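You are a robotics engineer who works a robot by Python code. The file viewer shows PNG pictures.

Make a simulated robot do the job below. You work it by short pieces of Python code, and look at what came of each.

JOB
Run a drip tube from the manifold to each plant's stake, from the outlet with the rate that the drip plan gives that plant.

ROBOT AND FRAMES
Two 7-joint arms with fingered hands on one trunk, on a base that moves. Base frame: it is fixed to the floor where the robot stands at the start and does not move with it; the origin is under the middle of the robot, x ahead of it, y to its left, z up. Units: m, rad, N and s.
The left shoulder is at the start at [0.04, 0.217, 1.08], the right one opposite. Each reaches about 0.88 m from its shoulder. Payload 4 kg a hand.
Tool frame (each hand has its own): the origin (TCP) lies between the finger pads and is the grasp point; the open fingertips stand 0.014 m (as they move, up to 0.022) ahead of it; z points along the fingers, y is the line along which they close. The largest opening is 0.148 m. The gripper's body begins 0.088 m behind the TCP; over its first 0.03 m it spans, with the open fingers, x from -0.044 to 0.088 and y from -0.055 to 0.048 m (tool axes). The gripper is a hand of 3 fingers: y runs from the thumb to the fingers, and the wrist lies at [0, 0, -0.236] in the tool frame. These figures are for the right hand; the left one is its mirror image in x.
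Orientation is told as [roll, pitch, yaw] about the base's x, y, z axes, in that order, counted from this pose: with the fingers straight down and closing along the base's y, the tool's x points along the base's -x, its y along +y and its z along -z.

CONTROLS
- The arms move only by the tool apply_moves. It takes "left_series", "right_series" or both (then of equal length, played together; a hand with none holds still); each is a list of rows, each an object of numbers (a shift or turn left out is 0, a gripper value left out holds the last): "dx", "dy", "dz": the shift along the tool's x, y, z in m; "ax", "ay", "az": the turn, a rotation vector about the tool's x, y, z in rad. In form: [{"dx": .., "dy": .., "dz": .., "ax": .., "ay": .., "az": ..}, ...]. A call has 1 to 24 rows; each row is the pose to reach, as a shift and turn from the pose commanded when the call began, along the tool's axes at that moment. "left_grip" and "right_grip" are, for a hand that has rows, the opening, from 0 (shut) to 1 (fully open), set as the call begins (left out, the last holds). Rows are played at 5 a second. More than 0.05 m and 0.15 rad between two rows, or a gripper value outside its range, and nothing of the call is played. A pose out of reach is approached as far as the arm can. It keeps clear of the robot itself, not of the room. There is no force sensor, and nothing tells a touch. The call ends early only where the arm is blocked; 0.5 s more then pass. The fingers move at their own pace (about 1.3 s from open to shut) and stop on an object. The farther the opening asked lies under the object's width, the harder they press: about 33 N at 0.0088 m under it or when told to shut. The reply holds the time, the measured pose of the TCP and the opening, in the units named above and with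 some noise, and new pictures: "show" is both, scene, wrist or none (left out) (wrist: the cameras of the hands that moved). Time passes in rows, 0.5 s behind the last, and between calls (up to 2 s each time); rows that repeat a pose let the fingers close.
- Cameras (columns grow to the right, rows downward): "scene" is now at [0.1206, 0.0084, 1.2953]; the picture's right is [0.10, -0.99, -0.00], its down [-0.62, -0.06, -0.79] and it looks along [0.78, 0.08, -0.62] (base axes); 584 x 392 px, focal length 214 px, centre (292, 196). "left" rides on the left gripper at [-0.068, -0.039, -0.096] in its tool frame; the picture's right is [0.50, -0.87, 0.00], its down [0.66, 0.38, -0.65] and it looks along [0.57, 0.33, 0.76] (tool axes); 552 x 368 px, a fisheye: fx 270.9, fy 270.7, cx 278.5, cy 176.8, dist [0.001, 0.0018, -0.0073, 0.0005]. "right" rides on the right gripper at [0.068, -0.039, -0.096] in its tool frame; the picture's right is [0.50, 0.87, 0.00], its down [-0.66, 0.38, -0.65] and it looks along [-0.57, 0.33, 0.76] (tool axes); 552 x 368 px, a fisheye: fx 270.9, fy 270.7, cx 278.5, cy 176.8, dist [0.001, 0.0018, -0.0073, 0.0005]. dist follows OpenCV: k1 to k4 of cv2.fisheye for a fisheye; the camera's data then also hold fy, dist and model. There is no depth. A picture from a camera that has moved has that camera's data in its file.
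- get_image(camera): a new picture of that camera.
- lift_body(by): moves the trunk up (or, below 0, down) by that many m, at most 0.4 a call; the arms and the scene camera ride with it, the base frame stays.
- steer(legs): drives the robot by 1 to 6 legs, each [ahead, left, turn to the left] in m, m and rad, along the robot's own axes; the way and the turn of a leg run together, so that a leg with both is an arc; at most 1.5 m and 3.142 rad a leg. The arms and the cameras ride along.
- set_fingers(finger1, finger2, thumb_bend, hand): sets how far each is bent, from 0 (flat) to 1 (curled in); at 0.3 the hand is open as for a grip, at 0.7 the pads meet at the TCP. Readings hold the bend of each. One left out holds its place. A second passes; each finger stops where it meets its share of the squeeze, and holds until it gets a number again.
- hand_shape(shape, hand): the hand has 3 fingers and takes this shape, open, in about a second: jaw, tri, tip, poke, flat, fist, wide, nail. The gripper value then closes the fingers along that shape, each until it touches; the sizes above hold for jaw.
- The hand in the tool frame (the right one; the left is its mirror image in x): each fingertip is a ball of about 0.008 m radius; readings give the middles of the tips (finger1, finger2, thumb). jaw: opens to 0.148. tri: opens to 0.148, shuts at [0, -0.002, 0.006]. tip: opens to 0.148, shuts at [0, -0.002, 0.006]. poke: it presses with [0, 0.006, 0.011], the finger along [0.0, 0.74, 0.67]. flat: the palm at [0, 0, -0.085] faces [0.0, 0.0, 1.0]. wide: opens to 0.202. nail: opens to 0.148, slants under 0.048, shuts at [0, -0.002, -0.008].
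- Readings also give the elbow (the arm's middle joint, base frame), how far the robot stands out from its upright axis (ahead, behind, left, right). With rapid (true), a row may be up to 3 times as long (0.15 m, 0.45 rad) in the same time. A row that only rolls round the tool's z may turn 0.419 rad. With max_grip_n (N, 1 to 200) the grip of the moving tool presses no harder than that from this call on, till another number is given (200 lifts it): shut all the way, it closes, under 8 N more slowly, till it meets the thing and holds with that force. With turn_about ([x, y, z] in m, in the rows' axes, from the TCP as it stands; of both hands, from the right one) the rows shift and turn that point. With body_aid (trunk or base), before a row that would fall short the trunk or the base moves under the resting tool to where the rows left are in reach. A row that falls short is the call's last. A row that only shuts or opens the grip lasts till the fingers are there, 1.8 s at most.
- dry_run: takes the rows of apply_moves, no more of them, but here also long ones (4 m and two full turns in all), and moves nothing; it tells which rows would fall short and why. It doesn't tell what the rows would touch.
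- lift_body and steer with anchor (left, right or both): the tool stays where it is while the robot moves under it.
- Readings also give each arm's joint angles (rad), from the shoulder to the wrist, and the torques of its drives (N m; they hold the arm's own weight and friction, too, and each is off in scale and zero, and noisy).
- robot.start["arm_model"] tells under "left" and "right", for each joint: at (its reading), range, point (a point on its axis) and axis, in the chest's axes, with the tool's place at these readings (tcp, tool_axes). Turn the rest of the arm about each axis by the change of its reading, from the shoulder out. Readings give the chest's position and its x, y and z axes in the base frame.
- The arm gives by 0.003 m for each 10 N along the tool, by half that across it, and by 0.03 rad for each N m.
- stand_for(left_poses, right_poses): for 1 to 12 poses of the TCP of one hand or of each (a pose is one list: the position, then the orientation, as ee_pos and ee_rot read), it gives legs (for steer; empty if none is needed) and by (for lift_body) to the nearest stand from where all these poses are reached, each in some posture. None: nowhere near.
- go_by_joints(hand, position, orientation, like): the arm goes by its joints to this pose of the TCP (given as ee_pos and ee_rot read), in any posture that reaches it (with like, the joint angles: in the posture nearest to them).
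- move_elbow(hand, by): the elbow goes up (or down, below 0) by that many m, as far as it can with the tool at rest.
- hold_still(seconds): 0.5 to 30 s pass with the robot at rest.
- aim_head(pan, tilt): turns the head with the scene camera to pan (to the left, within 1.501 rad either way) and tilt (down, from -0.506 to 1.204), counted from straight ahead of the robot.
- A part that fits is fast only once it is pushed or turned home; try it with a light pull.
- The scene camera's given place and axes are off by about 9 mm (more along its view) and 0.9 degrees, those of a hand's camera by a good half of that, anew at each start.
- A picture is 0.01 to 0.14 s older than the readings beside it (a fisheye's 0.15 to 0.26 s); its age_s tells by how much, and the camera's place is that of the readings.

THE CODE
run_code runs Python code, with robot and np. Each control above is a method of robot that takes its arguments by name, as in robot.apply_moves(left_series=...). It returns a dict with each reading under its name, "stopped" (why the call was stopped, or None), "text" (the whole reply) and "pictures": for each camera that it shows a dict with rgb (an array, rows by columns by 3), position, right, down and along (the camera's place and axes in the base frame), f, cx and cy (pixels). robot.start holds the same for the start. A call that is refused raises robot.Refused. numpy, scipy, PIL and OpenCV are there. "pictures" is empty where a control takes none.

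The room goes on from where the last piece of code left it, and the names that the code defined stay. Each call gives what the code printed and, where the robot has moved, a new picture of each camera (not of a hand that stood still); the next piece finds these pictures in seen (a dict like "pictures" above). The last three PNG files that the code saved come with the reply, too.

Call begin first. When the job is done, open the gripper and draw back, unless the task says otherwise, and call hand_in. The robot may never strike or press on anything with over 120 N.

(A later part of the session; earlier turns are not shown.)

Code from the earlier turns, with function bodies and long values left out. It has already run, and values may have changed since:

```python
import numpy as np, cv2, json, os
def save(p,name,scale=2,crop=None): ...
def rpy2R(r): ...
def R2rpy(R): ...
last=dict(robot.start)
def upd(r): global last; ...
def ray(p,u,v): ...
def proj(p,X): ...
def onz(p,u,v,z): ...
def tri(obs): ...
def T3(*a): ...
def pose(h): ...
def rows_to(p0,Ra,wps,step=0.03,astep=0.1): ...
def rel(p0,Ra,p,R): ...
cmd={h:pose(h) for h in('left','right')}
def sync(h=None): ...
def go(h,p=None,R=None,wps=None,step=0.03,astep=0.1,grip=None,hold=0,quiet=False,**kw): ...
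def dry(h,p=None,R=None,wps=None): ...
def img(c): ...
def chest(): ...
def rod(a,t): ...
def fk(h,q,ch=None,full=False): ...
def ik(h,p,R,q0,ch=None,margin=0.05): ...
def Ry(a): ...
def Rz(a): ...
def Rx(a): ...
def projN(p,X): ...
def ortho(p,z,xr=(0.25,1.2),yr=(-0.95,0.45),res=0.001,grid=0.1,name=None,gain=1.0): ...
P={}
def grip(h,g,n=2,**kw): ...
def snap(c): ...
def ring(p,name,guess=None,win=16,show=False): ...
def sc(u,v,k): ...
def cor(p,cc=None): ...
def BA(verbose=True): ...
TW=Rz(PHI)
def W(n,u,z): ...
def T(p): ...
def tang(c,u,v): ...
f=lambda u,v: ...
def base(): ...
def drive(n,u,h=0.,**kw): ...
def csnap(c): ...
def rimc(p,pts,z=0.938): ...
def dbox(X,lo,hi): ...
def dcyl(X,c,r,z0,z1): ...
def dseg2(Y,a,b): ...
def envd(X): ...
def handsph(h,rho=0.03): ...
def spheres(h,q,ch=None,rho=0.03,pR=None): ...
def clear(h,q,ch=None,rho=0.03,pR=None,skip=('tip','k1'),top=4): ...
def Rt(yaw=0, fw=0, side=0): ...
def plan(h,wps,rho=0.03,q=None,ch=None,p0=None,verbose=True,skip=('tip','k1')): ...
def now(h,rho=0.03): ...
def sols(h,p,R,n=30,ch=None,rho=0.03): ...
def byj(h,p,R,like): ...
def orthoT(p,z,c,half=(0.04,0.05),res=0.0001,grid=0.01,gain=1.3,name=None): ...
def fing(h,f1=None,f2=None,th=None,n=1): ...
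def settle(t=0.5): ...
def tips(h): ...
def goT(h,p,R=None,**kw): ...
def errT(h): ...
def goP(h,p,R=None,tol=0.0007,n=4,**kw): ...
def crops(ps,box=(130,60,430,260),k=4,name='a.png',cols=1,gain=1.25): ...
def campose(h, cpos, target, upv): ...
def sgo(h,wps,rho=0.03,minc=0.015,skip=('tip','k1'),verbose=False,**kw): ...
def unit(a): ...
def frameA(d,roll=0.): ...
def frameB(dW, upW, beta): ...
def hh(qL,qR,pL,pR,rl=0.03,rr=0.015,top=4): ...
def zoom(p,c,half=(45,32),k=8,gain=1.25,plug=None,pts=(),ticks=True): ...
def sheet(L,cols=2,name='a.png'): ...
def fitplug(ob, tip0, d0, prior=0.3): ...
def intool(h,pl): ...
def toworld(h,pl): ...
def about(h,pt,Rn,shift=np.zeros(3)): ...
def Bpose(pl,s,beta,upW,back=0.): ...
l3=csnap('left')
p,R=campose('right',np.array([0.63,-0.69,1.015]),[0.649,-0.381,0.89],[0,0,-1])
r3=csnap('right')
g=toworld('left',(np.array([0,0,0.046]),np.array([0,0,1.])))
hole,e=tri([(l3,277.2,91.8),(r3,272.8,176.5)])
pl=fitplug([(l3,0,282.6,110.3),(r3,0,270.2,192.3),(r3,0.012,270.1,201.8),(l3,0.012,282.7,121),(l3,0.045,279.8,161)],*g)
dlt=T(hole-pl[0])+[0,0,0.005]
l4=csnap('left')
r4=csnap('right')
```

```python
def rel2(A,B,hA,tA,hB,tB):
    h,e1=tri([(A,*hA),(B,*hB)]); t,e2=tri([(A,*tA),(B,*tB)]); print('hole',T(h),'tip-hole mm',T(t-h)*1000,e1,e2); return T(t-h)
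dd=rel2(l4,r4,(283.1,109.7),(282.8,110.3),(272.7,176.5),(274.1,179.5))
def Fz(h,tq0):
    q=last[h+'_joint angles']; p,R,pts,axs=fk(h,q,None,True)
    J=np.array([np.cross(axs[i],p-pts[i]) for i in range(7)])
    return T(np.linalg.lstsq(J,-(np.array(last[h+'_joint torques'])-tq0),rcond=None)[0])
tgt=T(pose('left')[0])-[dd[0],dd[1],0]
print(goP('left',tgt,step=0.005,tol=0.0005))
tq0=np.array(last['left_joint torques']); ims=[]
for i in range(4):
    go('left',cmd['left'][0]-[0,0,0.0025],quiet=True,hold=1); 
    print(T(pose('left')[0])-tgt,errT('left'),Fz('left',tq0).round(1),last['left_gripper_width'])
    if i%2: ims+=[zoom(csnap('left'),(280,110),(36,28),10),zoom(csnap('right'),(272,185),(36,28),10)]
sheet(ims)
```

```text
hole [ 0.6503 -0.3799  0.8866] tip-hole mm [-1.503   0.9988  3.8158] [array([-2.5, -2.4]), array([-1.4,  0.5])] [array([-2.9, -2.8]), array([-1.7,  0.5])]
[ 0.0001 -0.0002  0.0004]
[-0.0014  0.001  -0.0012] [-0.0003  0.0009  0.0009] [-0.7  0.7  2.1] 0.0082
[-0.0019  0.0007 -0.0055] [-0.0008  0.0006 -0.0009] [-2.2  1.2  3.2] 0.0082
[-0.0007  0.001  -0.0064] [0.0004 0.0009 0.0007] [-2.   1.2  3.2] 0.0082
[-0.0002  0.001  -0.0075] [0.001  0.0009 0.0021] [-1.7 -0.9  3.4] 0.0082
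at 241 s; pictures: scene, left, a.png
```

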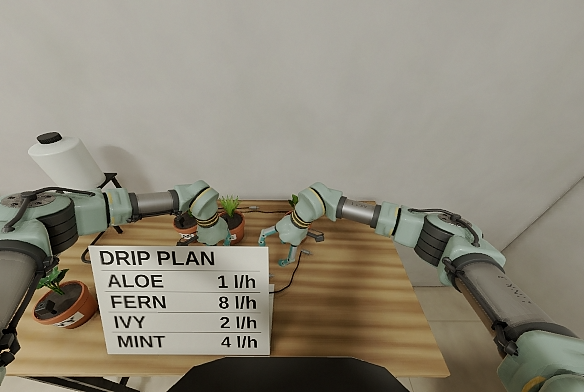

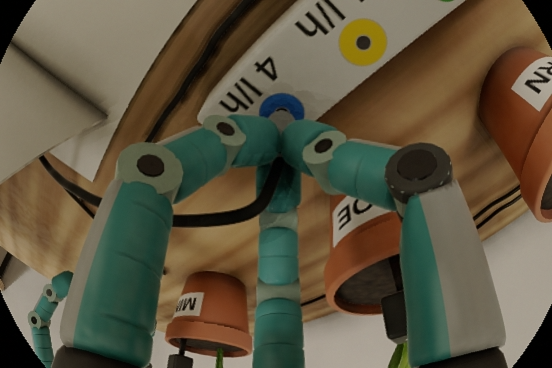

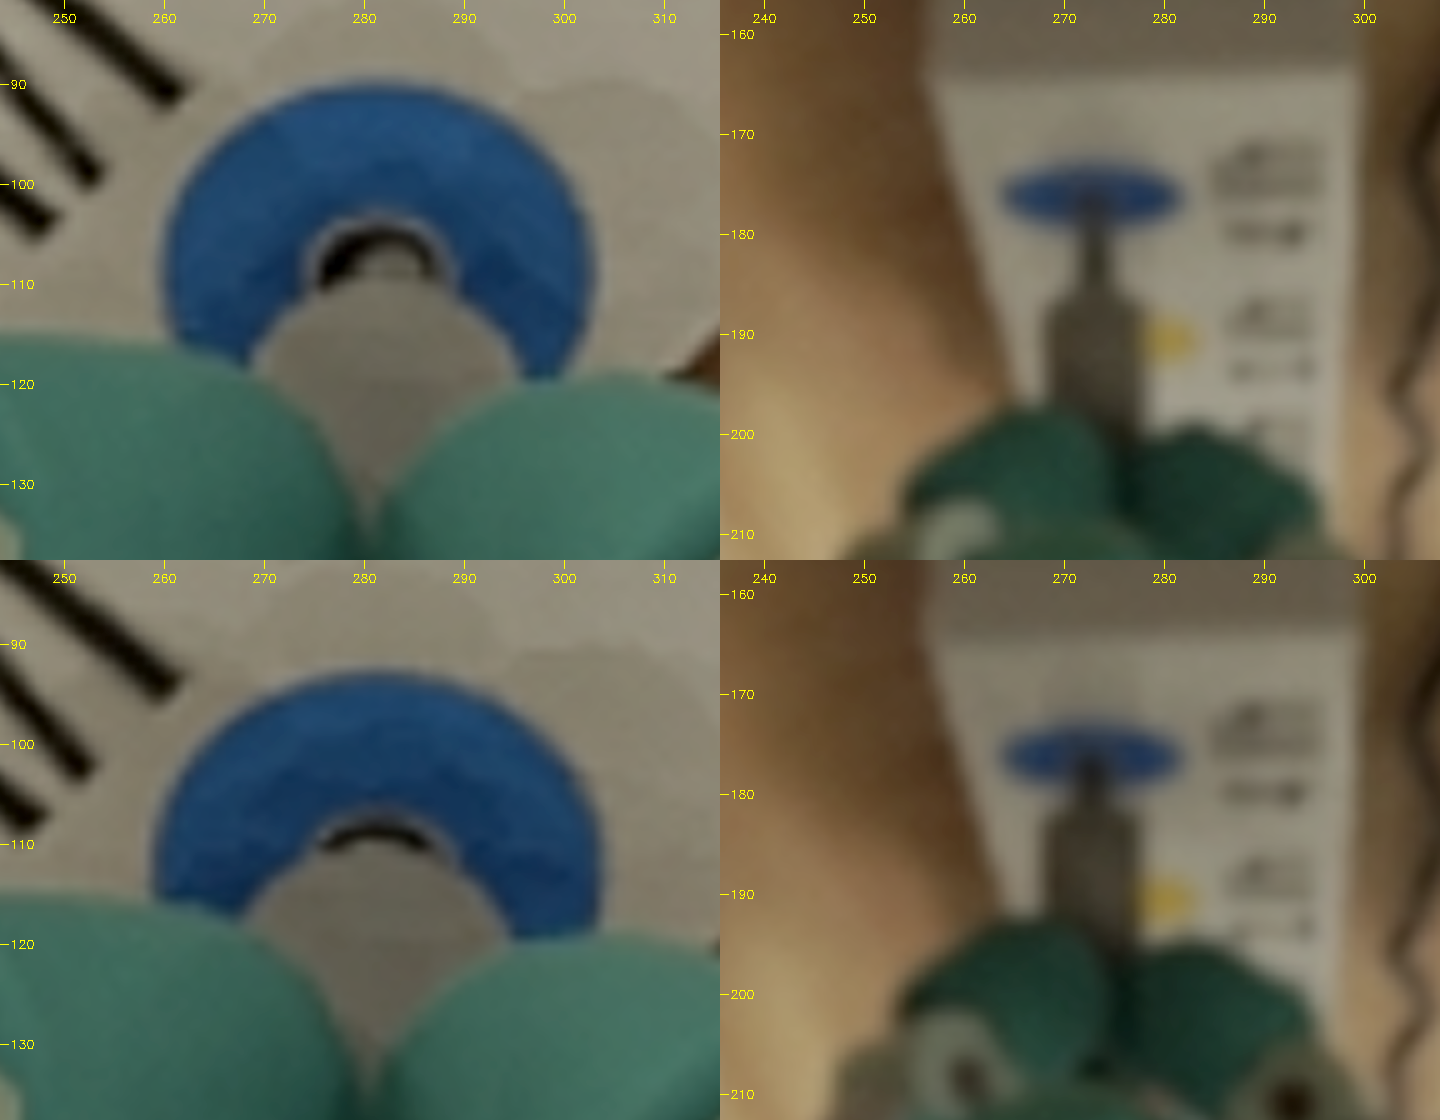

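```python
ims=[]
for i in range(8):
    go('left',cmd['left'][0]-[0,0,0.002],quiet=True,hold=1); F=Fz('left',tq0)
    print(T(pose('left')[0])-tgt,errT('left'),F.round(1),last['left_gripper_width'],np.array(last['left_fingertips'])[:,2])
    if i%3==1: ims+=[zoom(csnap('left'),(280,110),(36,28),10),zoom(csnap('right'),(272,185),(36,28),10)]
    if F[2]>20 or errT('left')[2]>0.007: break
ims+=[zoom(csnap('left'),(280,110),(36,28),10),zoom(csnap('right'),(272,185),(36,28),10)]
sheet(ims[-6:])
```

```text
[-0.0003  0.     -0.0101] [ 0.0008 -0.0001  0.0015] [-1.7  0.3  5.3] 0.0082 [0.0032 0.0057 0.0038]
[-0.0003  0.0004 -0.0121] [0.0008 0.0003 0.0015] [-2.9 -0.   7.1] 0.0082 [0.0032 0.0057 0.0038]
[-0.0007 -0.0018 -0.0129] [ 0.0004 -0.002   0.0027] [-3.3  0.8  8.8] 0.0082 [0.0032 0.0057 0.0038]
[-0.0006 -0.0021 -0.0126] [ 0.0005 -0.0023  0.005 ] [-1.7 -0.1  9.5] 0.0082 [0.0032 0.0057 0.0038]
[ 0.0005 -0.0003 -0.0168] [ 0.0016 -0.0005  0.0028] [-2.9  0.8  8.7] 0.0082 [0.0032 0.0057 0.0038]
[-0.0005  0.0013 -0.017 ] [0.0006 0.0012 0.0046] [-3.9  0.9 11.1] 0.0082 [0.0032 0.0057 0.0038]
[-0.0004  0.0013 -0.0171] [0.0007 0.0012 0.0065] [-4.5  1.  13.9] 0.0082 [0.0032 0.0057 0.0038]
[-0.0003  0.001  -0.0173] [0.0009 0.0009 0.0083] [-5.1  2.5 17.7] 0.0084 [0.0032 0.0044 0.0038]
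at 245 s; pictures: scene, left, a.png
```

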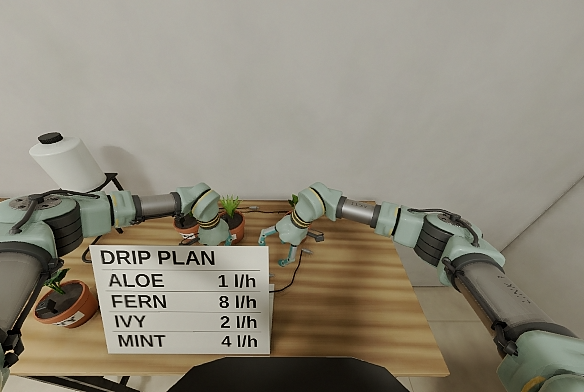

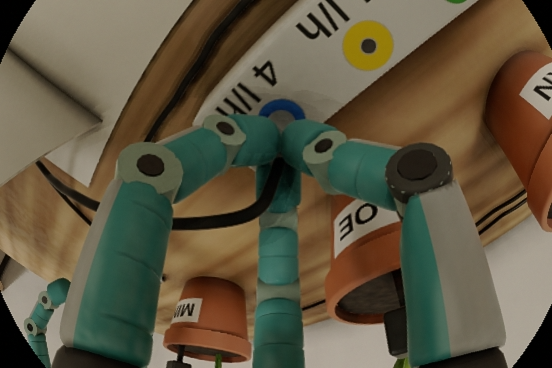

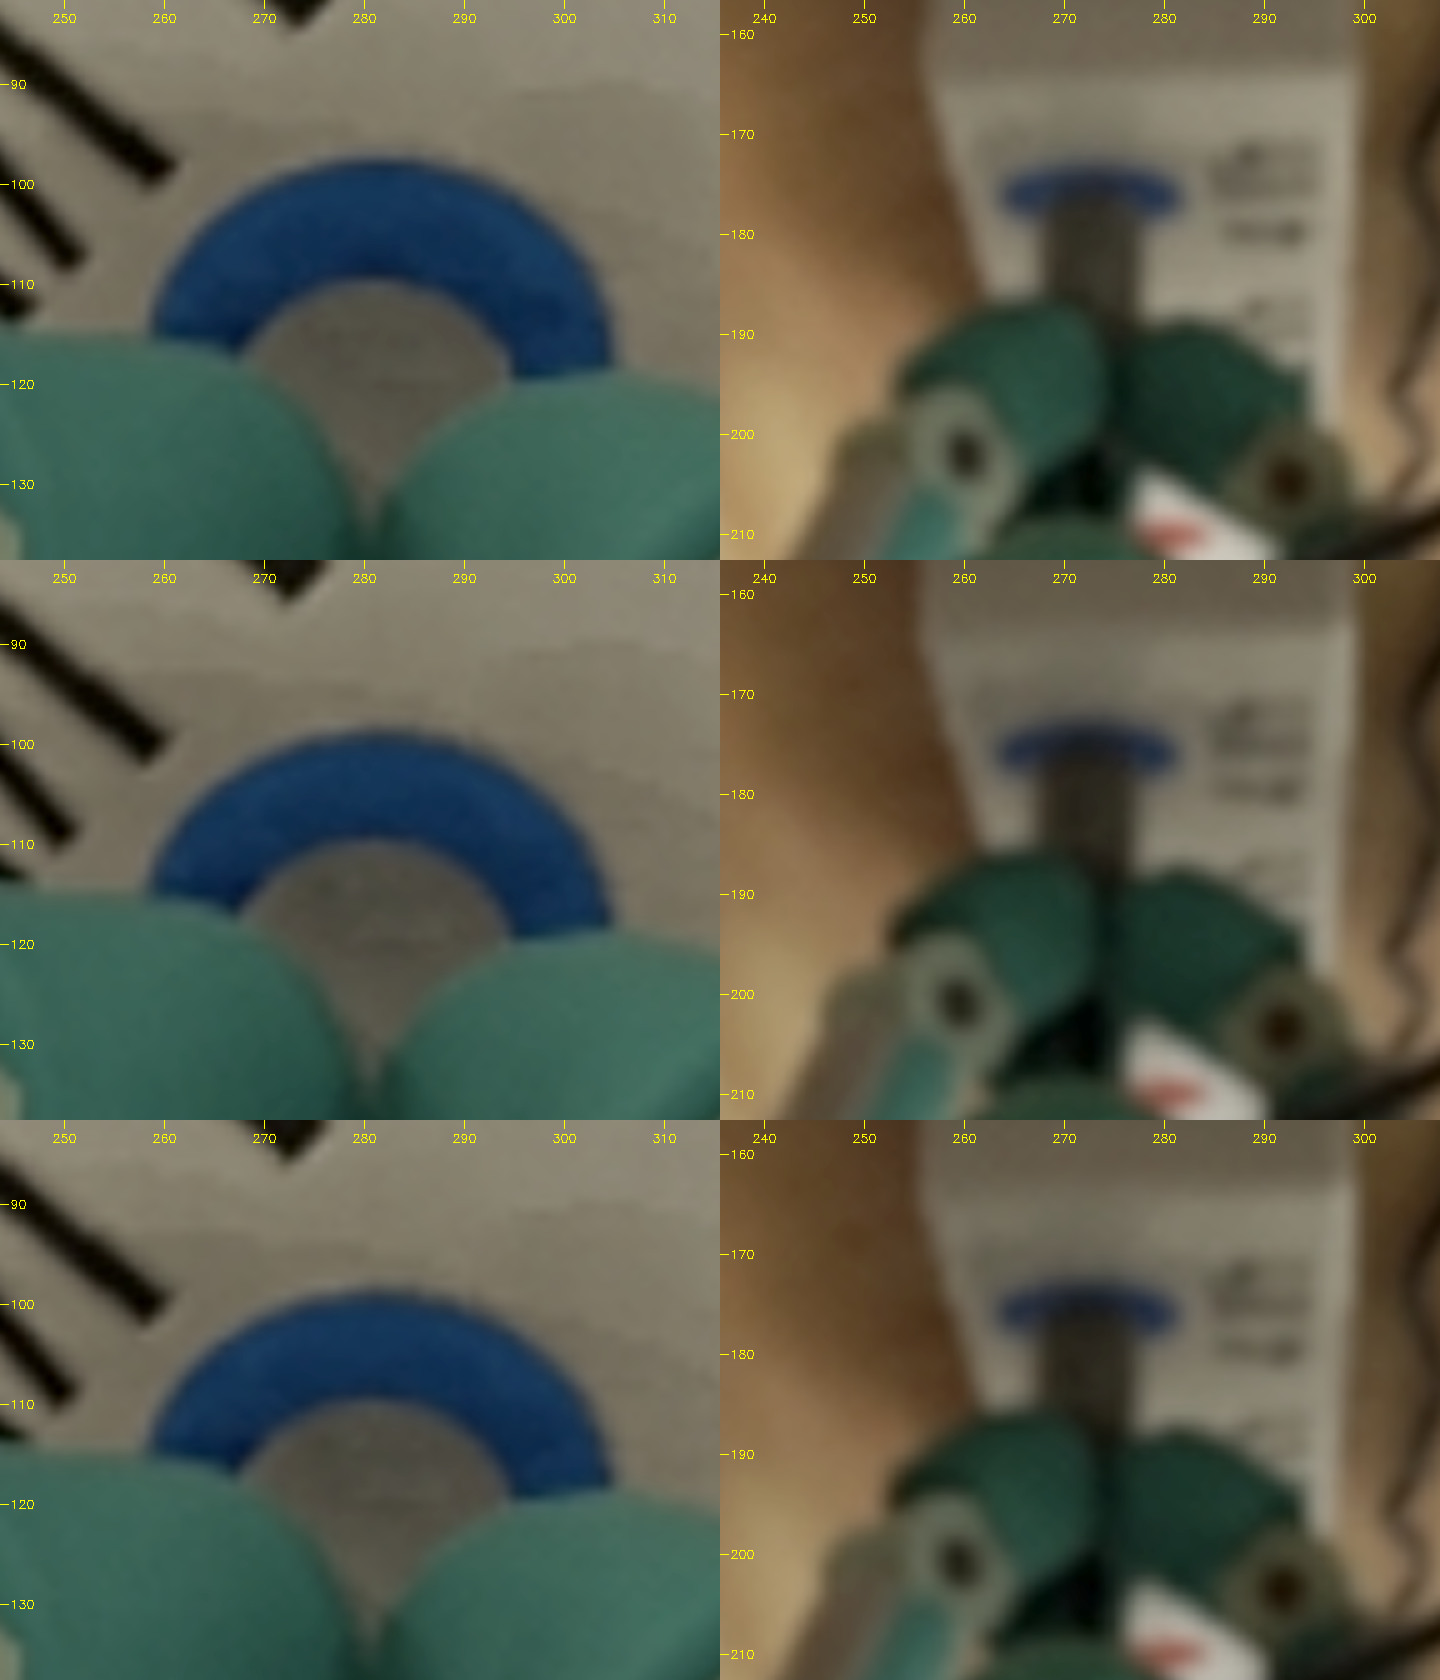

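```python
zs=pose('left')[0][2]
for dz in (-0.003,0.0,0.002,0.003):
    c=cmd['left'][0].copy(); c[2]=zs+dz
    go('left',c,quiet=True,hold=1); print(dz,T(pose('left')[0])-tgt,errT('left'),Fz('left',tq0).round(1))
ims=[zoom(csnap('left'),(280,110),(36,28),10),zoom(csnap('right'),(272,185),(36,28),10)]
for dz in (-0.002,-0.006,-0.001):
    c=cmd['left'][0].copy(); c[2]=zs+dz
    go('left',c,quiet=True,hold=1); print(dz,T(pose('left')[0])-tgt,errT('left'),Fz('left',tq0).round(1))
go('left',quiet=True,grip=0.2,hold=4); settle(); print(last['left_gripper_width'])
ims+=[zoom(csnap('left'),(280,130),(36,28),10),zoom(csnap('right'),(272,185),(36,28),10)]
sheet(ims)
```

```text
-0.003 [-0.0004  0.0011 -0.0171] [0.0008 0.0009 0.0032] [-1.4  1.1  7. ]
0.0 [-0.0008  0.0011 -0.0169] [0.0004 0.001  0.0004] [0.5 0.3 0.8]
0.002 [ 0.0006  0.0006 -0.0178] [ 0.0017  0.0004 -0.0025] [-0.6  0.3 -1.2]
0.003 [ 0.0009  0.0007 -0.0177] [ 0.002   0.0006 -0.0034] [-0.7  0.4 -4.4]
-0.002 [ 0.0009 -0.0005 -0.0151] [ 0.0021 -0.0007  0.0042] [-2.6  1.2  4.3]
-0.006 [ 0.0012 -0.0005 -0.0154] [ 0.0024 -0.0006  0.0079] [-4.7  1.7 12.8]
-0.001 [ 0.0015 -0.0004 -0.0153] [ 0.0026 -0.0006  0.003 ] [-3.2 -0.   4.5]
0.0294
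at 252 s; pictures: scene, left, a.png
```

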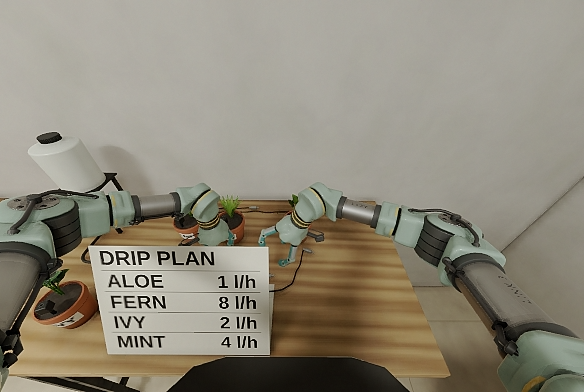

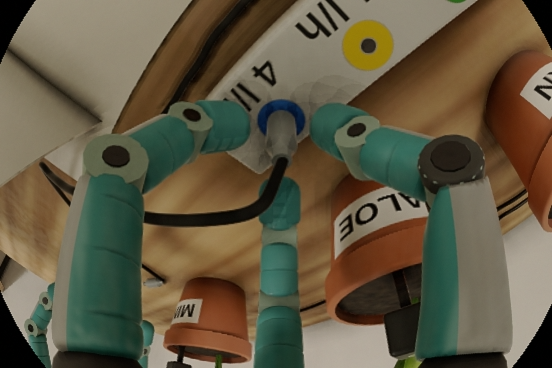

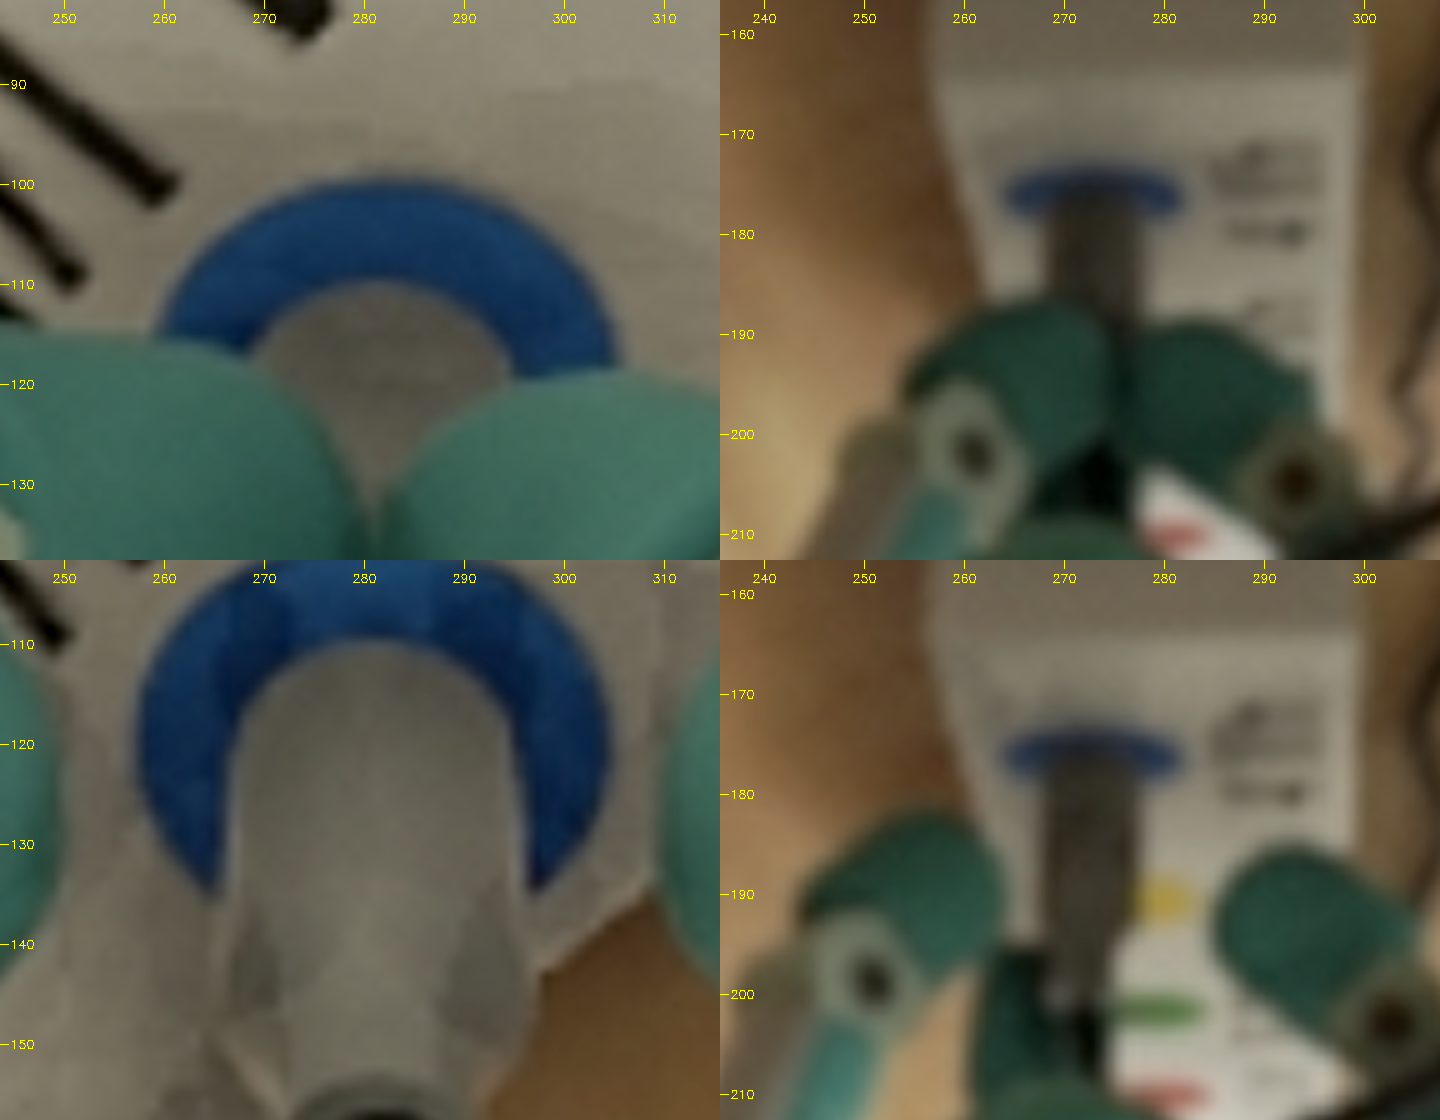

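```python
go('left',quiet=True,grip=0.28,hold=2)
sgo('left',[(W(0.652,-0.381,1.0),Rt(2.85)),(W(0.66,-0.38,1.12),Rt(2.85)),(W(0.66,-0.36,1.2),Rt(2.85,0.1))],rho=0.028,step=0.02); settle()
r5=csnap('right'); save(r5,'b.png',3)
sgo('right',[(W(0.62,-0.66,1.05),Rt(0.6,0,0.2)),(W(0.64,-0.70,0.97),Rt(0.3,0,0.0))],rho=0.045,skip=()); settle()
r6=csnap('right'); orthoT(r6,0.858,(0.64,-0.66),(0.12,0.16),res=0.00025,grid=0.02,name='a.png')
```

```text
left [ 0.6631 -0.3574  1.201 ] err [0.0031 0.0026 0.001 ] q [1.946, 0.728, -1.838, 1.559, -1.922, 1.794, 1.515] way (0.038, 'sign', 'cam') now (0.13, 'sign', 'k2')
right [ 0.6395 -0.7033  0.9681] err [-0.0005 -0.0033 -0.0019] q [1.379, 0.36, -1.67, 1.456, -2.243, 1.665, 1.885] way (0.038, 'mint_stake', 'k2') now (0.041, 'mint_stake', 'k2')
at 261 s; pictures: scene, right, left, b.png, a.png
```

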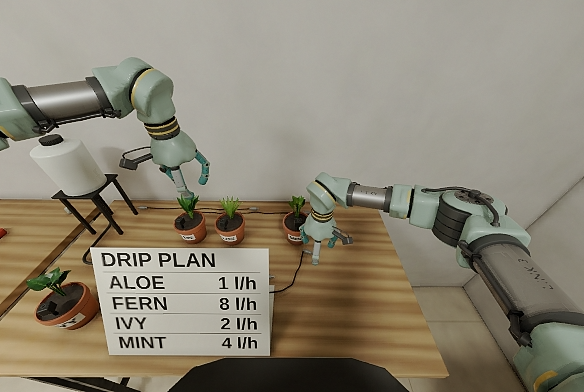

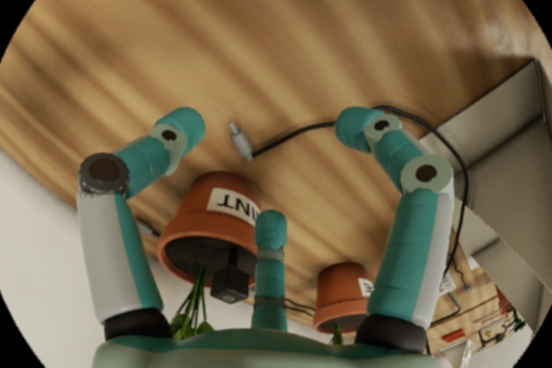

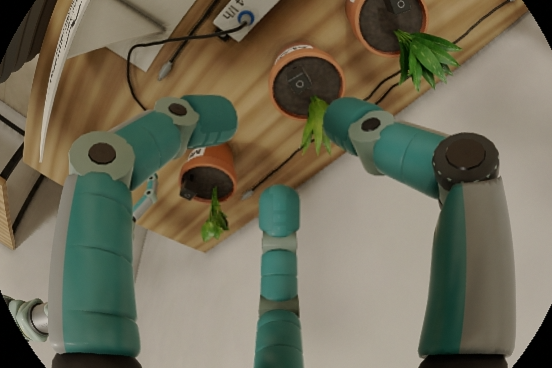

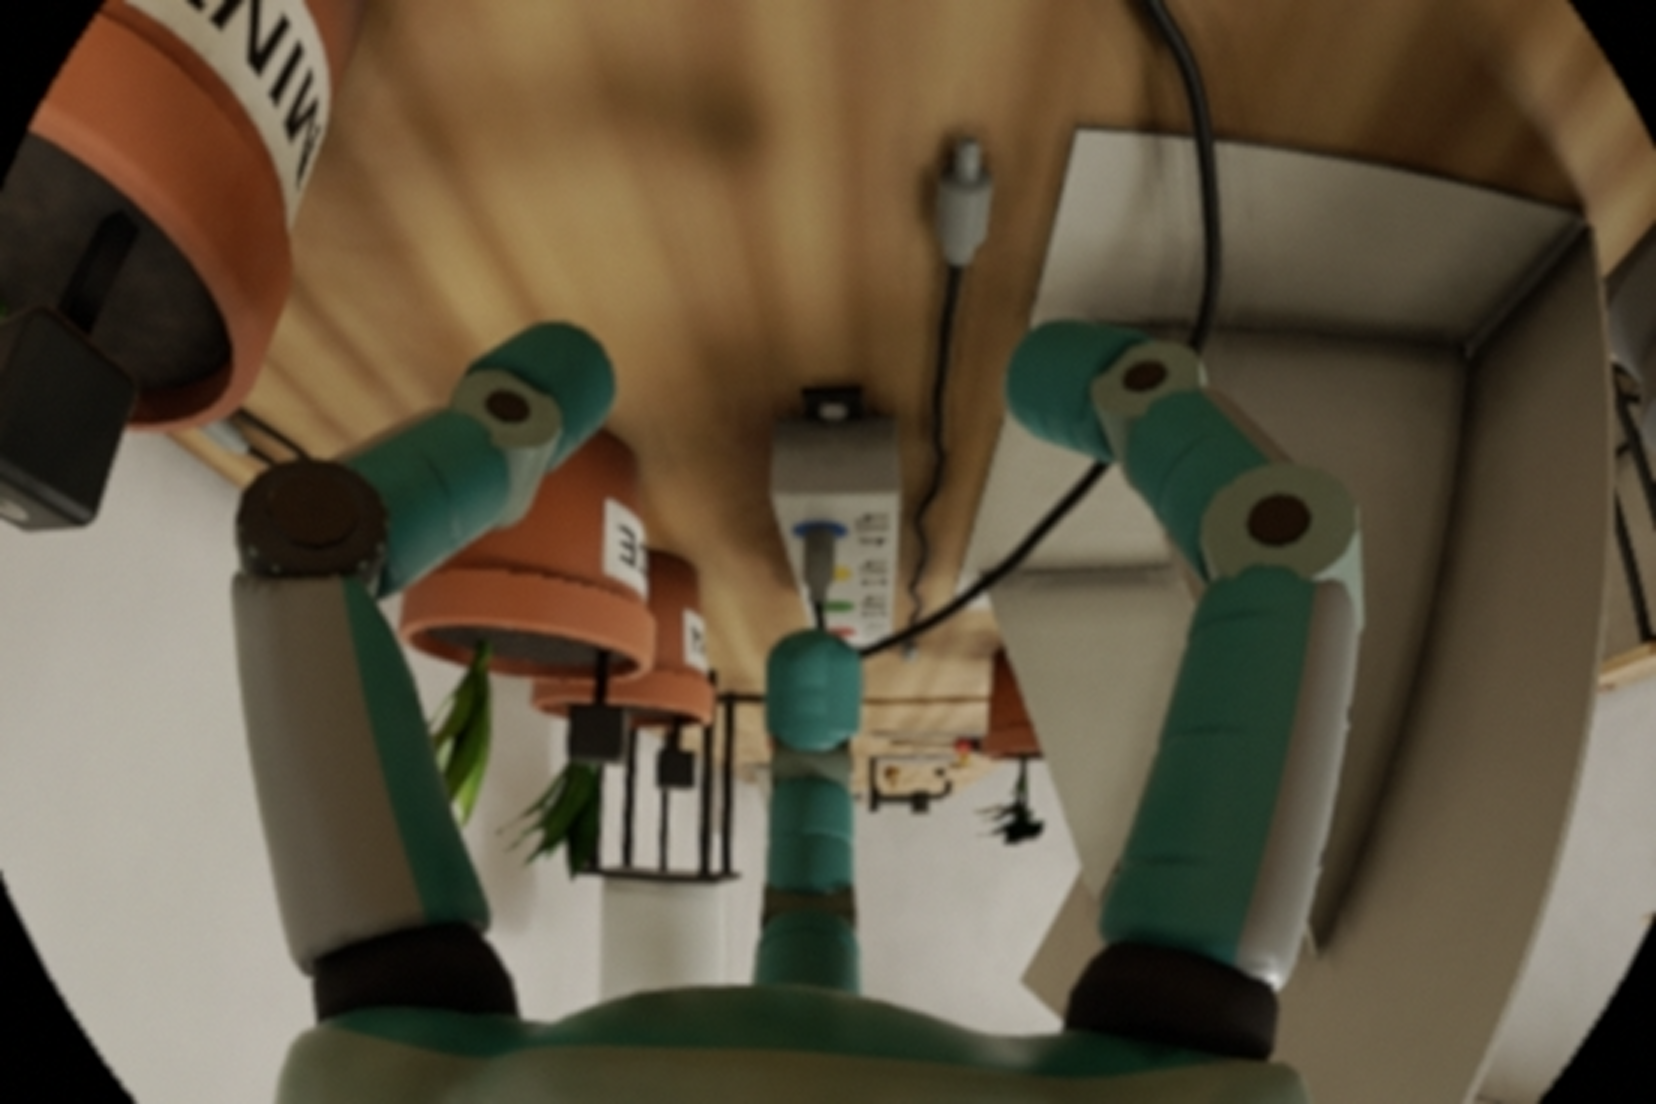

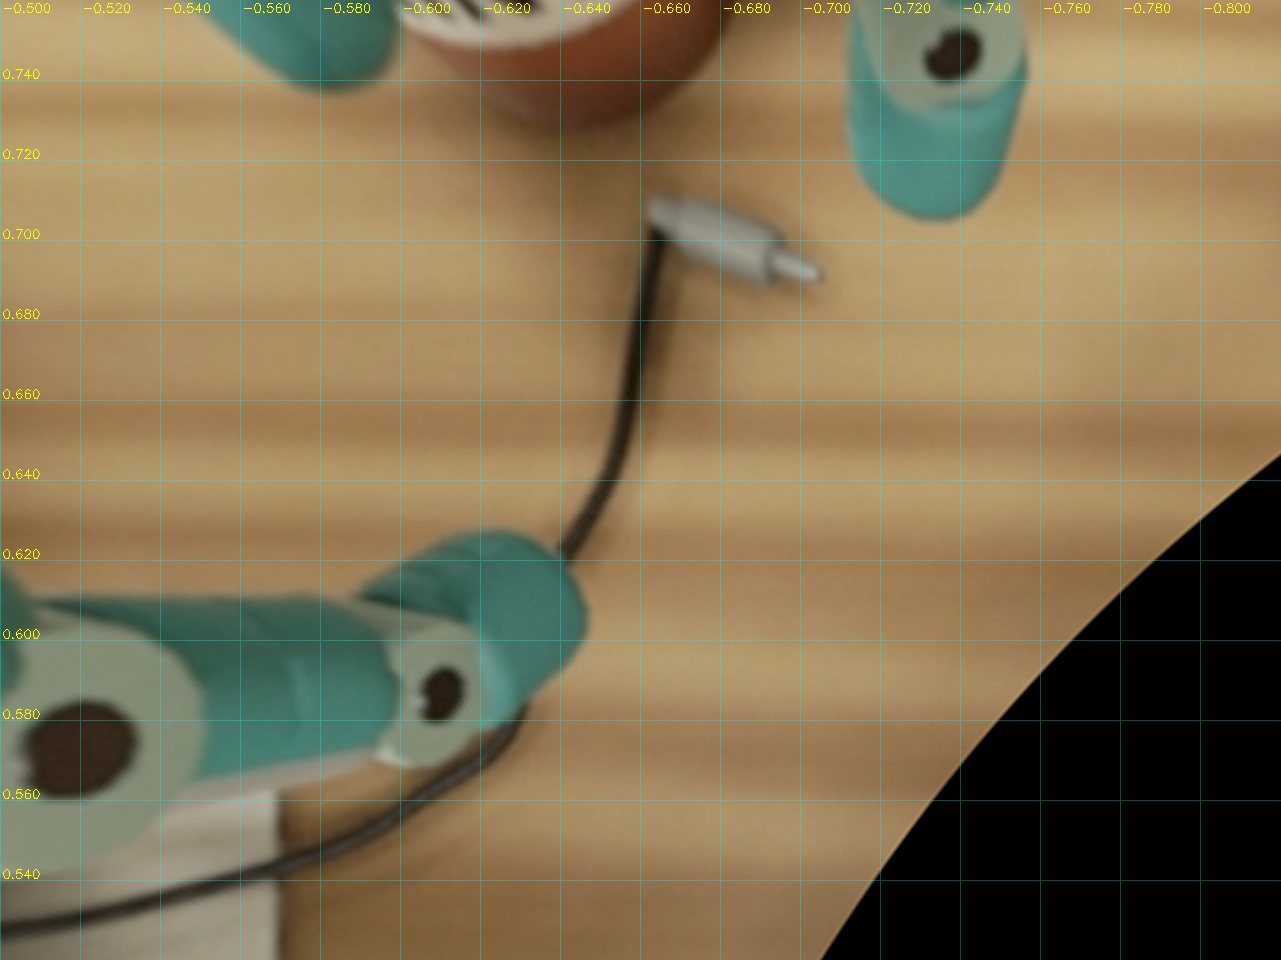

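```python
sgo('right',[(W(0.645,-0.66,0.93),Rt(1.3,0.12,0.05))],rho=0.04,grip=0.0,max_grip_n=8)
sgo('right',[(W(0.655,-0.657,0.878),Rt(1.3,0.12,0.05))],rho=0.01,step=0.015); settle()
tq0=np.array(last['right_joint torques'])
for z in (0.873,0.870,0.867,0.865):
    goT('right',(0.655,-0.657,z),hold=1); F=Fz('right',tq0); print(z,errT('right'),F.round(1),tips('right')[:,2])
    if F[2]>3.5: break
r7=csnap('right')
goT('right',(0.605,-0.715,z),step=0.008); print(errT('right'))
sgo('right',[(W(0.615,-0.72,0.93),Rt(1.0,0.05,0)),(W(0.635,-0.72,0.94),Rt(0.3,0,0))],rho=0.03)
go('right',quiet=True,grip=0.5,hold=3); settle()
r6=csnap('right'); orthoT(r6,0.858,(0.64,-0.70),(0.10,0.12),res=0.00025,grid=0.02,name='a.png')
```

```text
right [ 0.6458 -0.6606  0.9263] err [ 0.0008 -0.0006 -0.0037] q [1.368, 0.281, -1.806, 1.447, -2.243, 1.395, 1.127] way (0.032, 'mint_stake', 'k2') now (0.031, 'mint_stake', 'k2')
right [ 0.656  -0.6588  0.8767] err [ 0.001  -0.0018 -0.0013] q [1.274, 0.232, -1.81, 1.286, -2.248, 1.311, 1.075] way (0.024, 'mint', 'k2') now (0.023, 'mint', 'k2')
0.873 [ 0.0019 -0.0001 -0.0023] [-0.4 -0.5  0.7] [0.8628 0.8649 0.8651]
0.87 [ 0.0016 -0.0001 -0.0018] [-0.5 -0.6  2. ] [0.861  0.8624 0.8626]
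0.867 [ 0.0011 -0.0002  0.0013] [ 1.  -2.2  7. ] [0.861  0.8625 0.8627]
[0.0023 0.002  0.0008]
right [ 0.6346 -0.7208  0.9376] err [-0.0004 -0.0008 -0.0024] q [1.312, 0.396, -1.655, 1.452, -2.283, 1.632, 1.873] way (0.055, 'mint_stake', 'k2') now (0.055, 'mint_stake', 'k2')
at 275 s; pictures: scene, right, a.png
```

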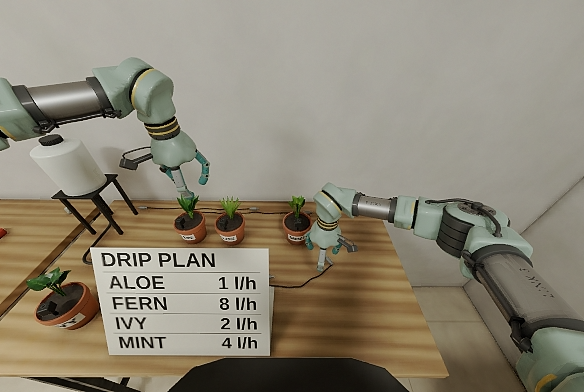

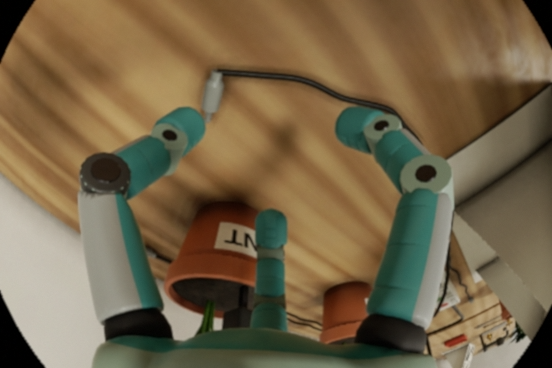

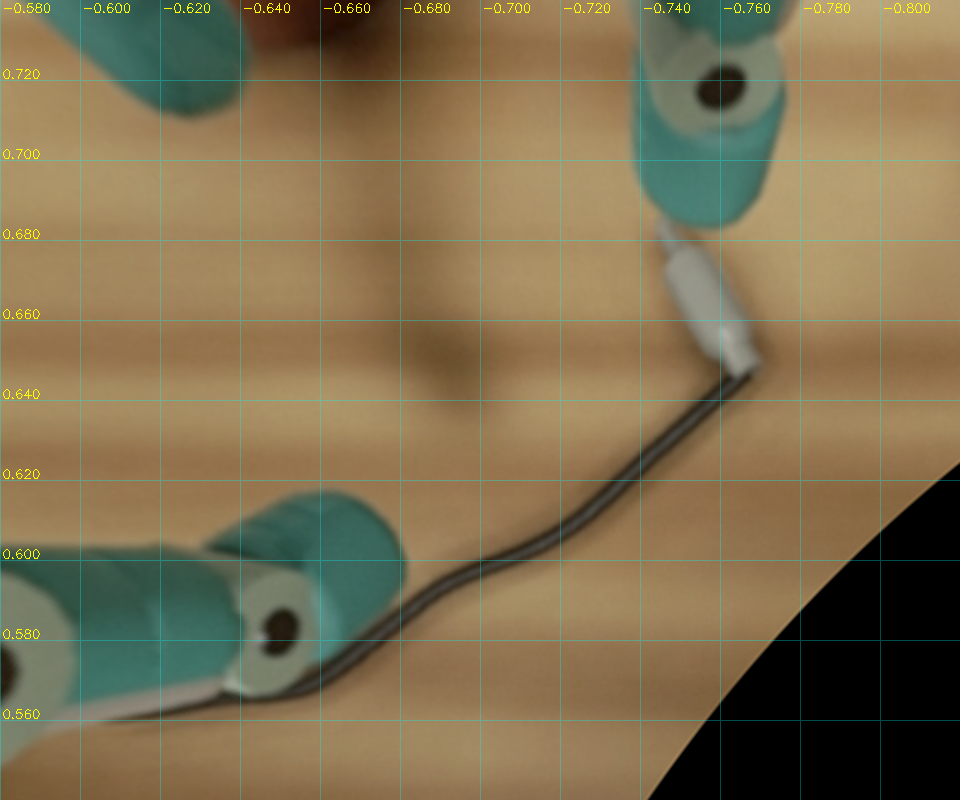

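```python
def pickpose(tip,rear,sA=0.007,z=0.8675):
    tip,rear=np.array(tip),np.array(rear); d=unit(tip-rear); mid=(tip+rear)/2
    face=mid+d*(0.0225-0.012); c=face+d*(0.0105-sA); return (c[0],c[1],z),np.arctan2(d[0],-d[1])
c,yaw=pickpose((0.686,-0.745),(0.647,-0.767)); print(c,yaw)
go('right',quiet=True,max_grip_n=15); fing('right',0.6,0.6,0.5)
sgo('right',[(W(c[0]-0.01,c[1]-0.005,0.92),Rt(yaw)),(W(c[0],c[1],0.885),Rt(yaw))],rho=0.04); settle()
r6=csnap('right'); orthoT(r6,0.858,(0.665,-0.757),(0.04,0.05),name='a.png')
```

```text
(np.float64(0.678693698548401), np.float64(-0.7491215033829534), 0.8675) 2.084402331517645
[0.6, 0.6, 0.5] [[0.0226, 0.0144, 0.0063], [-0.0234, 0.0126, 0.0066], [0.0, -0.045, 0.0058]]
right [ 0.6779 -0.7483  0.8844] err [-0.0008  0.0008 -0.0006] q [1.339, 0.319, -1.88, 1.14, -2.0, 1.337, -0.024] way (0.029, 'mint', 'k2') now (0.029, 'mint', 'k2')
at 284 s; pictures: scene, right, a.png
```

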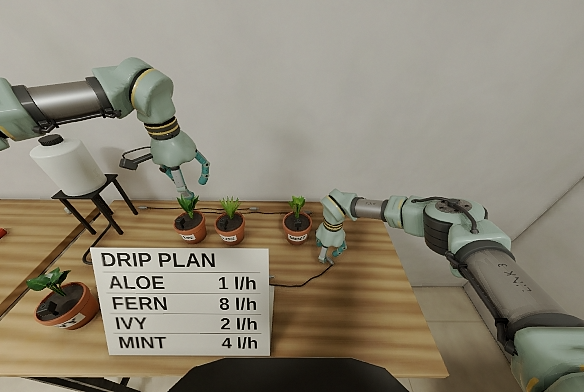

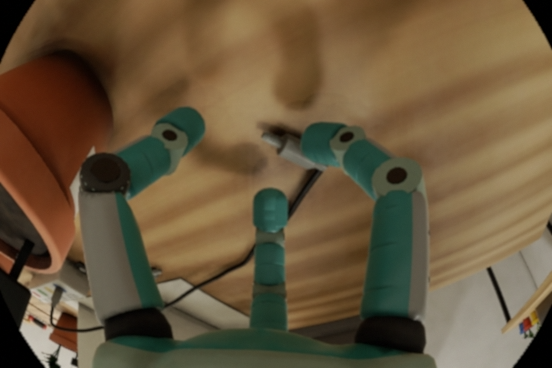

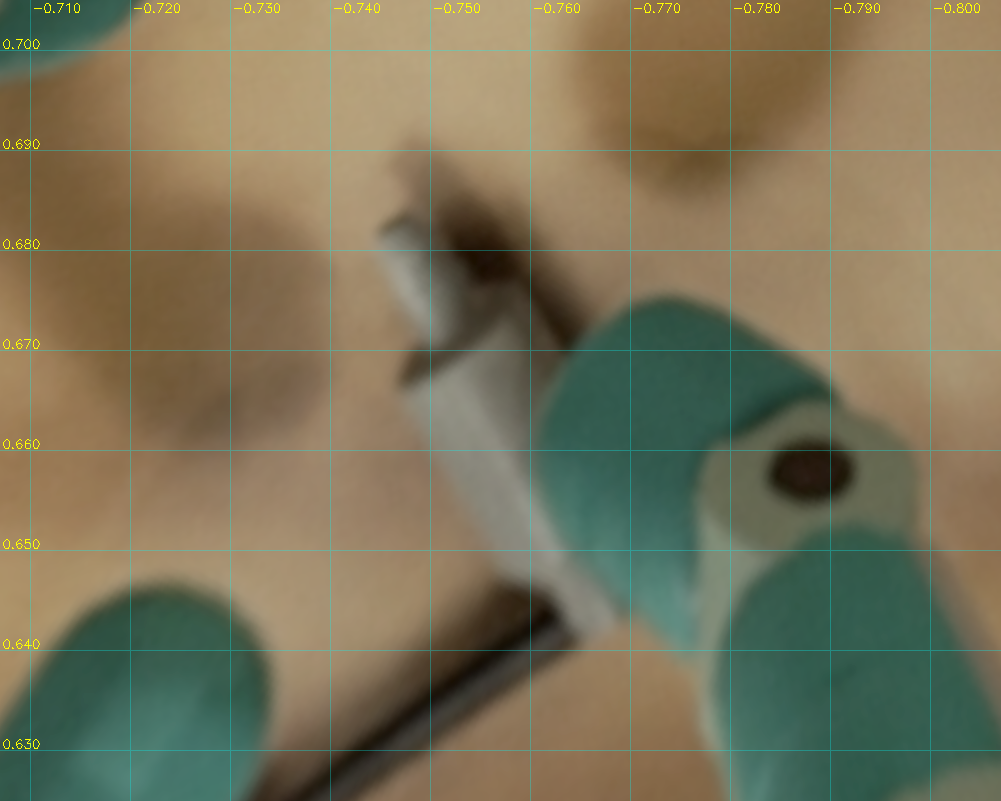

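```python
def rez(p,nu,z0,z1):
    o=T(p['position']); return (o+(np.array([*nu,z0])-o)*(o[2]-z1)/(o[2]-z0))[:2]
def pinch(h,c,R,lift=0.02,steps=(0.62,0.64,0.665,0.72)):
    print(goP(h,c,R,step=0.008),tips(h)[:,2])
    for b in steps: fing(h,b,b)
    settle(); a=csnap(h)
    go(h,cmd[h][0]+[0,0,lift],quiet=True,step=0.007); settle(); b=csnap(h); print(last[h+'_fingertips'])
    cc=(275,155) if h=='right' else (285,150)
    sheet([zoom(a,cc,(60,42),6),zoom(b,cc,(60,42),6)]); return b
c,yaw=pickpose(rez(r6,(0.682,-0.7468),0.858,0.861),rez(r6,(0.643,-0.7665),0.858,0.861),sA=0.0075); print(c,yaw)
a=pinch('right',c,Rt(yaw))
```

```text
(np.float64(0.6765254457518143), np.float64(-0.7514367869095036), 0.8675) 2.0385380787339122
[-0.0005 -0.0008 -0.0012] [0.8606 0.8598 0.8603]
[0.62, 0.62, 0.5] [[0.0202, 0.0113, 0.0059], [-0.0205, 0.011, 0.0057], [0.0, -0.045, 0.0058]]
[0.64, 0.64, 0.5] [[0.0175, 0.0103, 0.0066], [-0.0164, 0.0095, 0.0065], [0.0, -0.045, 0.0058]]
[0.66, 0.66, 0.5] [[0.014, 0.008, 0.006], [-0.0126, 0.0083, 0.0062], [0.0, -0.045, 0.0058]]
[0.66, 0.66, 0.5] [[0.0118, 0.0058, 0.0069], [-0.0133, 0.0061, 0.0063], [0.0, -0.045, 0.0058]]
[[0.0118, 0.0058, 0.0069], [-0.0133, 0.0061, 0.0063], [0.0, -0.045, 0.0058]]
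at 293 s; pictures: scene, right, a.png
```

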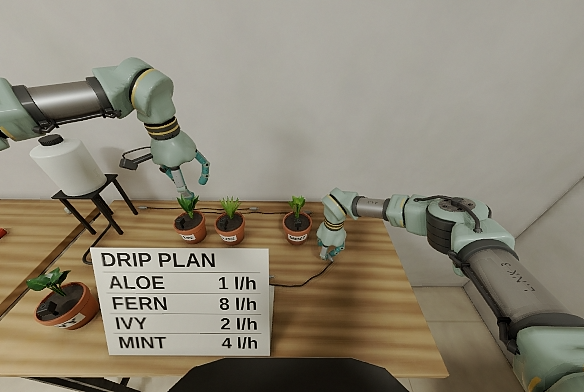

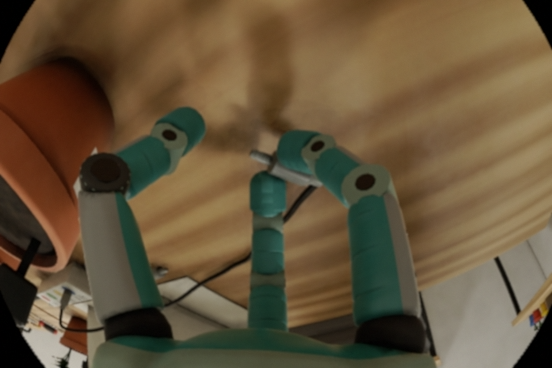

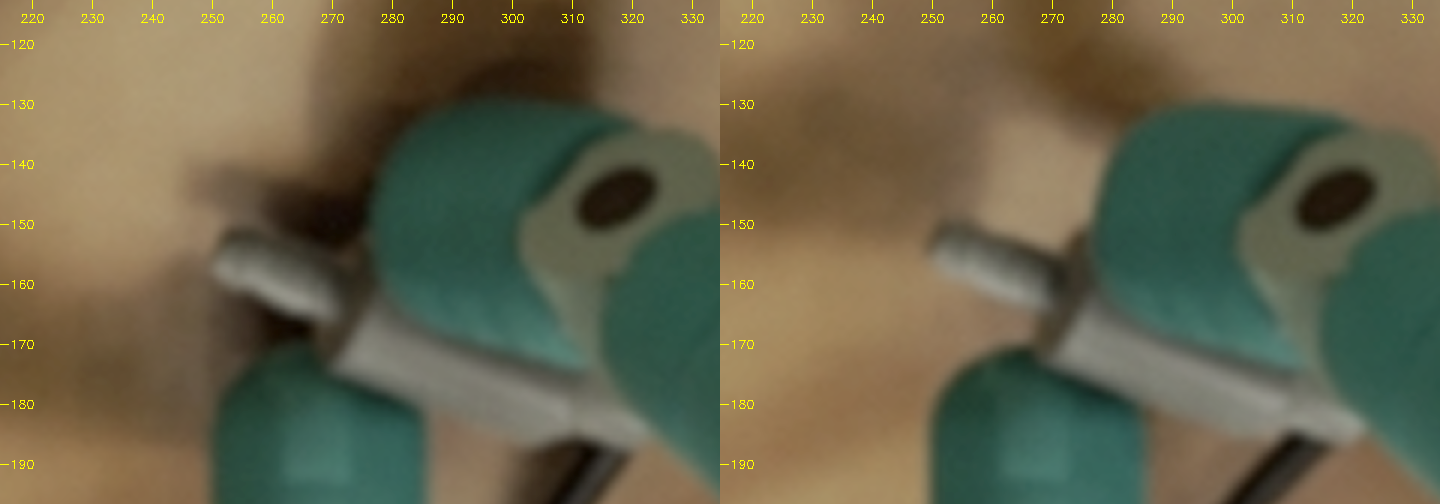

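```python
d=unit([0.35,-0.85,-0.4]); RA=frameA(d); H=W(0.68,-0.57,1.19)
RB=frameB(TW@d,-RA[:,2],0.0); pB=H+RA@np.array([0,0.02,0.007])
wl=[(W(0.64,-0.38,1.26),Rt(1.4,0.2,-0.4)),(pB-RB[:,2]*0.15,RB)]
plan('left',wl+[(pB,RB)])
wr=[(W(0.66,-0.73,0.96),Rt(1.6)),(W(0.65,-0.66,1.08),Rt(0.8)),(H,RA)]
plan('right',wr,rho=0.02)
sgo('left',wl,rho=0.04,grip=0.4)
sgo('right',wr,rho=0.02,step=0.02); settle()
a=csnap('right'); b=csnap('left'); s=csnap('scene'); print(last['right_fingertips'])
sheet([zoom(a,(285,160)),zoom(b,proj(b,H))]); save(s,'b.png',5,(180,80,400,290))
```

```text
[ 0.64 -0.38  1.26] ik 0.000 q [ 1.95  0.92 -1.68  1.67 -1.64  1.57  0.16] elb [ 0.37 -0.12  1.42] 
   way [(0.129, 'sign', 'k2'), (0.215, 'aloe_plant', 'k2'), (0.226, 'fern_plant', 'k2')] end [(0.165, 'sign', 'k2'), (0.258, 'strut', 'k2')]
[ 0.6196 -0.4233  1.2514] ik 0.000 q [ 1.41  1.19 -1.32  1.9  -1.1   0.82 -1.  ] elb [ 0.31 -0.07  1.31] 
   way [(0.119, 'sign', 'k2'), (0.209, 'strut', 'k2'), (0.227, 'aloe_plant', 'k2')] end [(0.119, 'sign', 'k2'), (0.209, 'strut', 'k2')]
[ 0.672  -0.5505  1.1916] ik 0.000 q [ 1.41  0.85 -1.48  1.81 -1.34  0.53 -0.66] elb [ 0.4  -0.14  1.29] 
   way [(0.096, 'sign', 'k2'), (0.164, 'strut', 'k2'), (0.172, 'aloe_plant', 'k2')] end [(0.096, 'sign', 'k2'), (0.164, 'strut', 'k2')]
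[ 0.66 -0.73  0.96] ik 0.000 q [ 1.45  0.37 -1.82  1.35 -2.05  1.49  0.54] elb [ 0.49 -0.94  1.28] 
   way [(0.042, 'mint', 'k2'), (0.064, 'mint_stake', 'k2'), (0.085, 'mint_plant', 'k2')] end [(0.066, 'mint_stake', 'k2'), (0.068, 'mint', 'k2')]
[ 0.65 -0.66  1.08] ik 0.000 q [ 1.61  0.27 -1.68  1.4  -2.07  1.77  1.35] elb [ 0.5  -0.9   1.34] 
   way [(0.07, 'mint_stake', 'k2'), (0.085, 'mint_plant', 'k2'), (0.089, 'mint', 'k2')] end [(0.113, 'mint_plant', 'k2'), (0.117, 'sign', 'k2')]
[ 0.68 -0.57  1.19] ik 0.000 q [ 1.64  0.11 -1.43  0.95 -1.82  1.87  1.45] elb [ 0.51 -0.84  1.36] 
   way [(0.109, 'sign', 'k2'), (0.12, 'mint_plant', 'k2'), (0.147, 'mint_stake', 'k2')] end [(0.149, 'sign', 'k2'), (0.167, 'mint_plant', 'k2')]
left [ 0.62   -0.4206  1.2513] err [ 0.0004  0.0026 -0.0001] q [1.417, 1.206, -1.318, 1.911, -1.094, 0.819, -0.998] way (0.117, 'sign', 'k2') now (0.116, 'sign', 'k2')
right [ 0.6817 -0.5686  1.187 ] err [ 0.0017  0.0014 -0.003 ] q [1.649, 0.112, -1.447, 0.96, -1.812, 1.859, 1.461] way (0.042, 'mint', 'k2') now (0.148, 'sign', 'k2')
[[0.0118, 0.0058, 0.0069], [-0.0126, 0.0065, 0.0066], [0.0, -0.045, 0.0058]]
at 306 s; pictures: scene, right, left, a.png, b.png
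```

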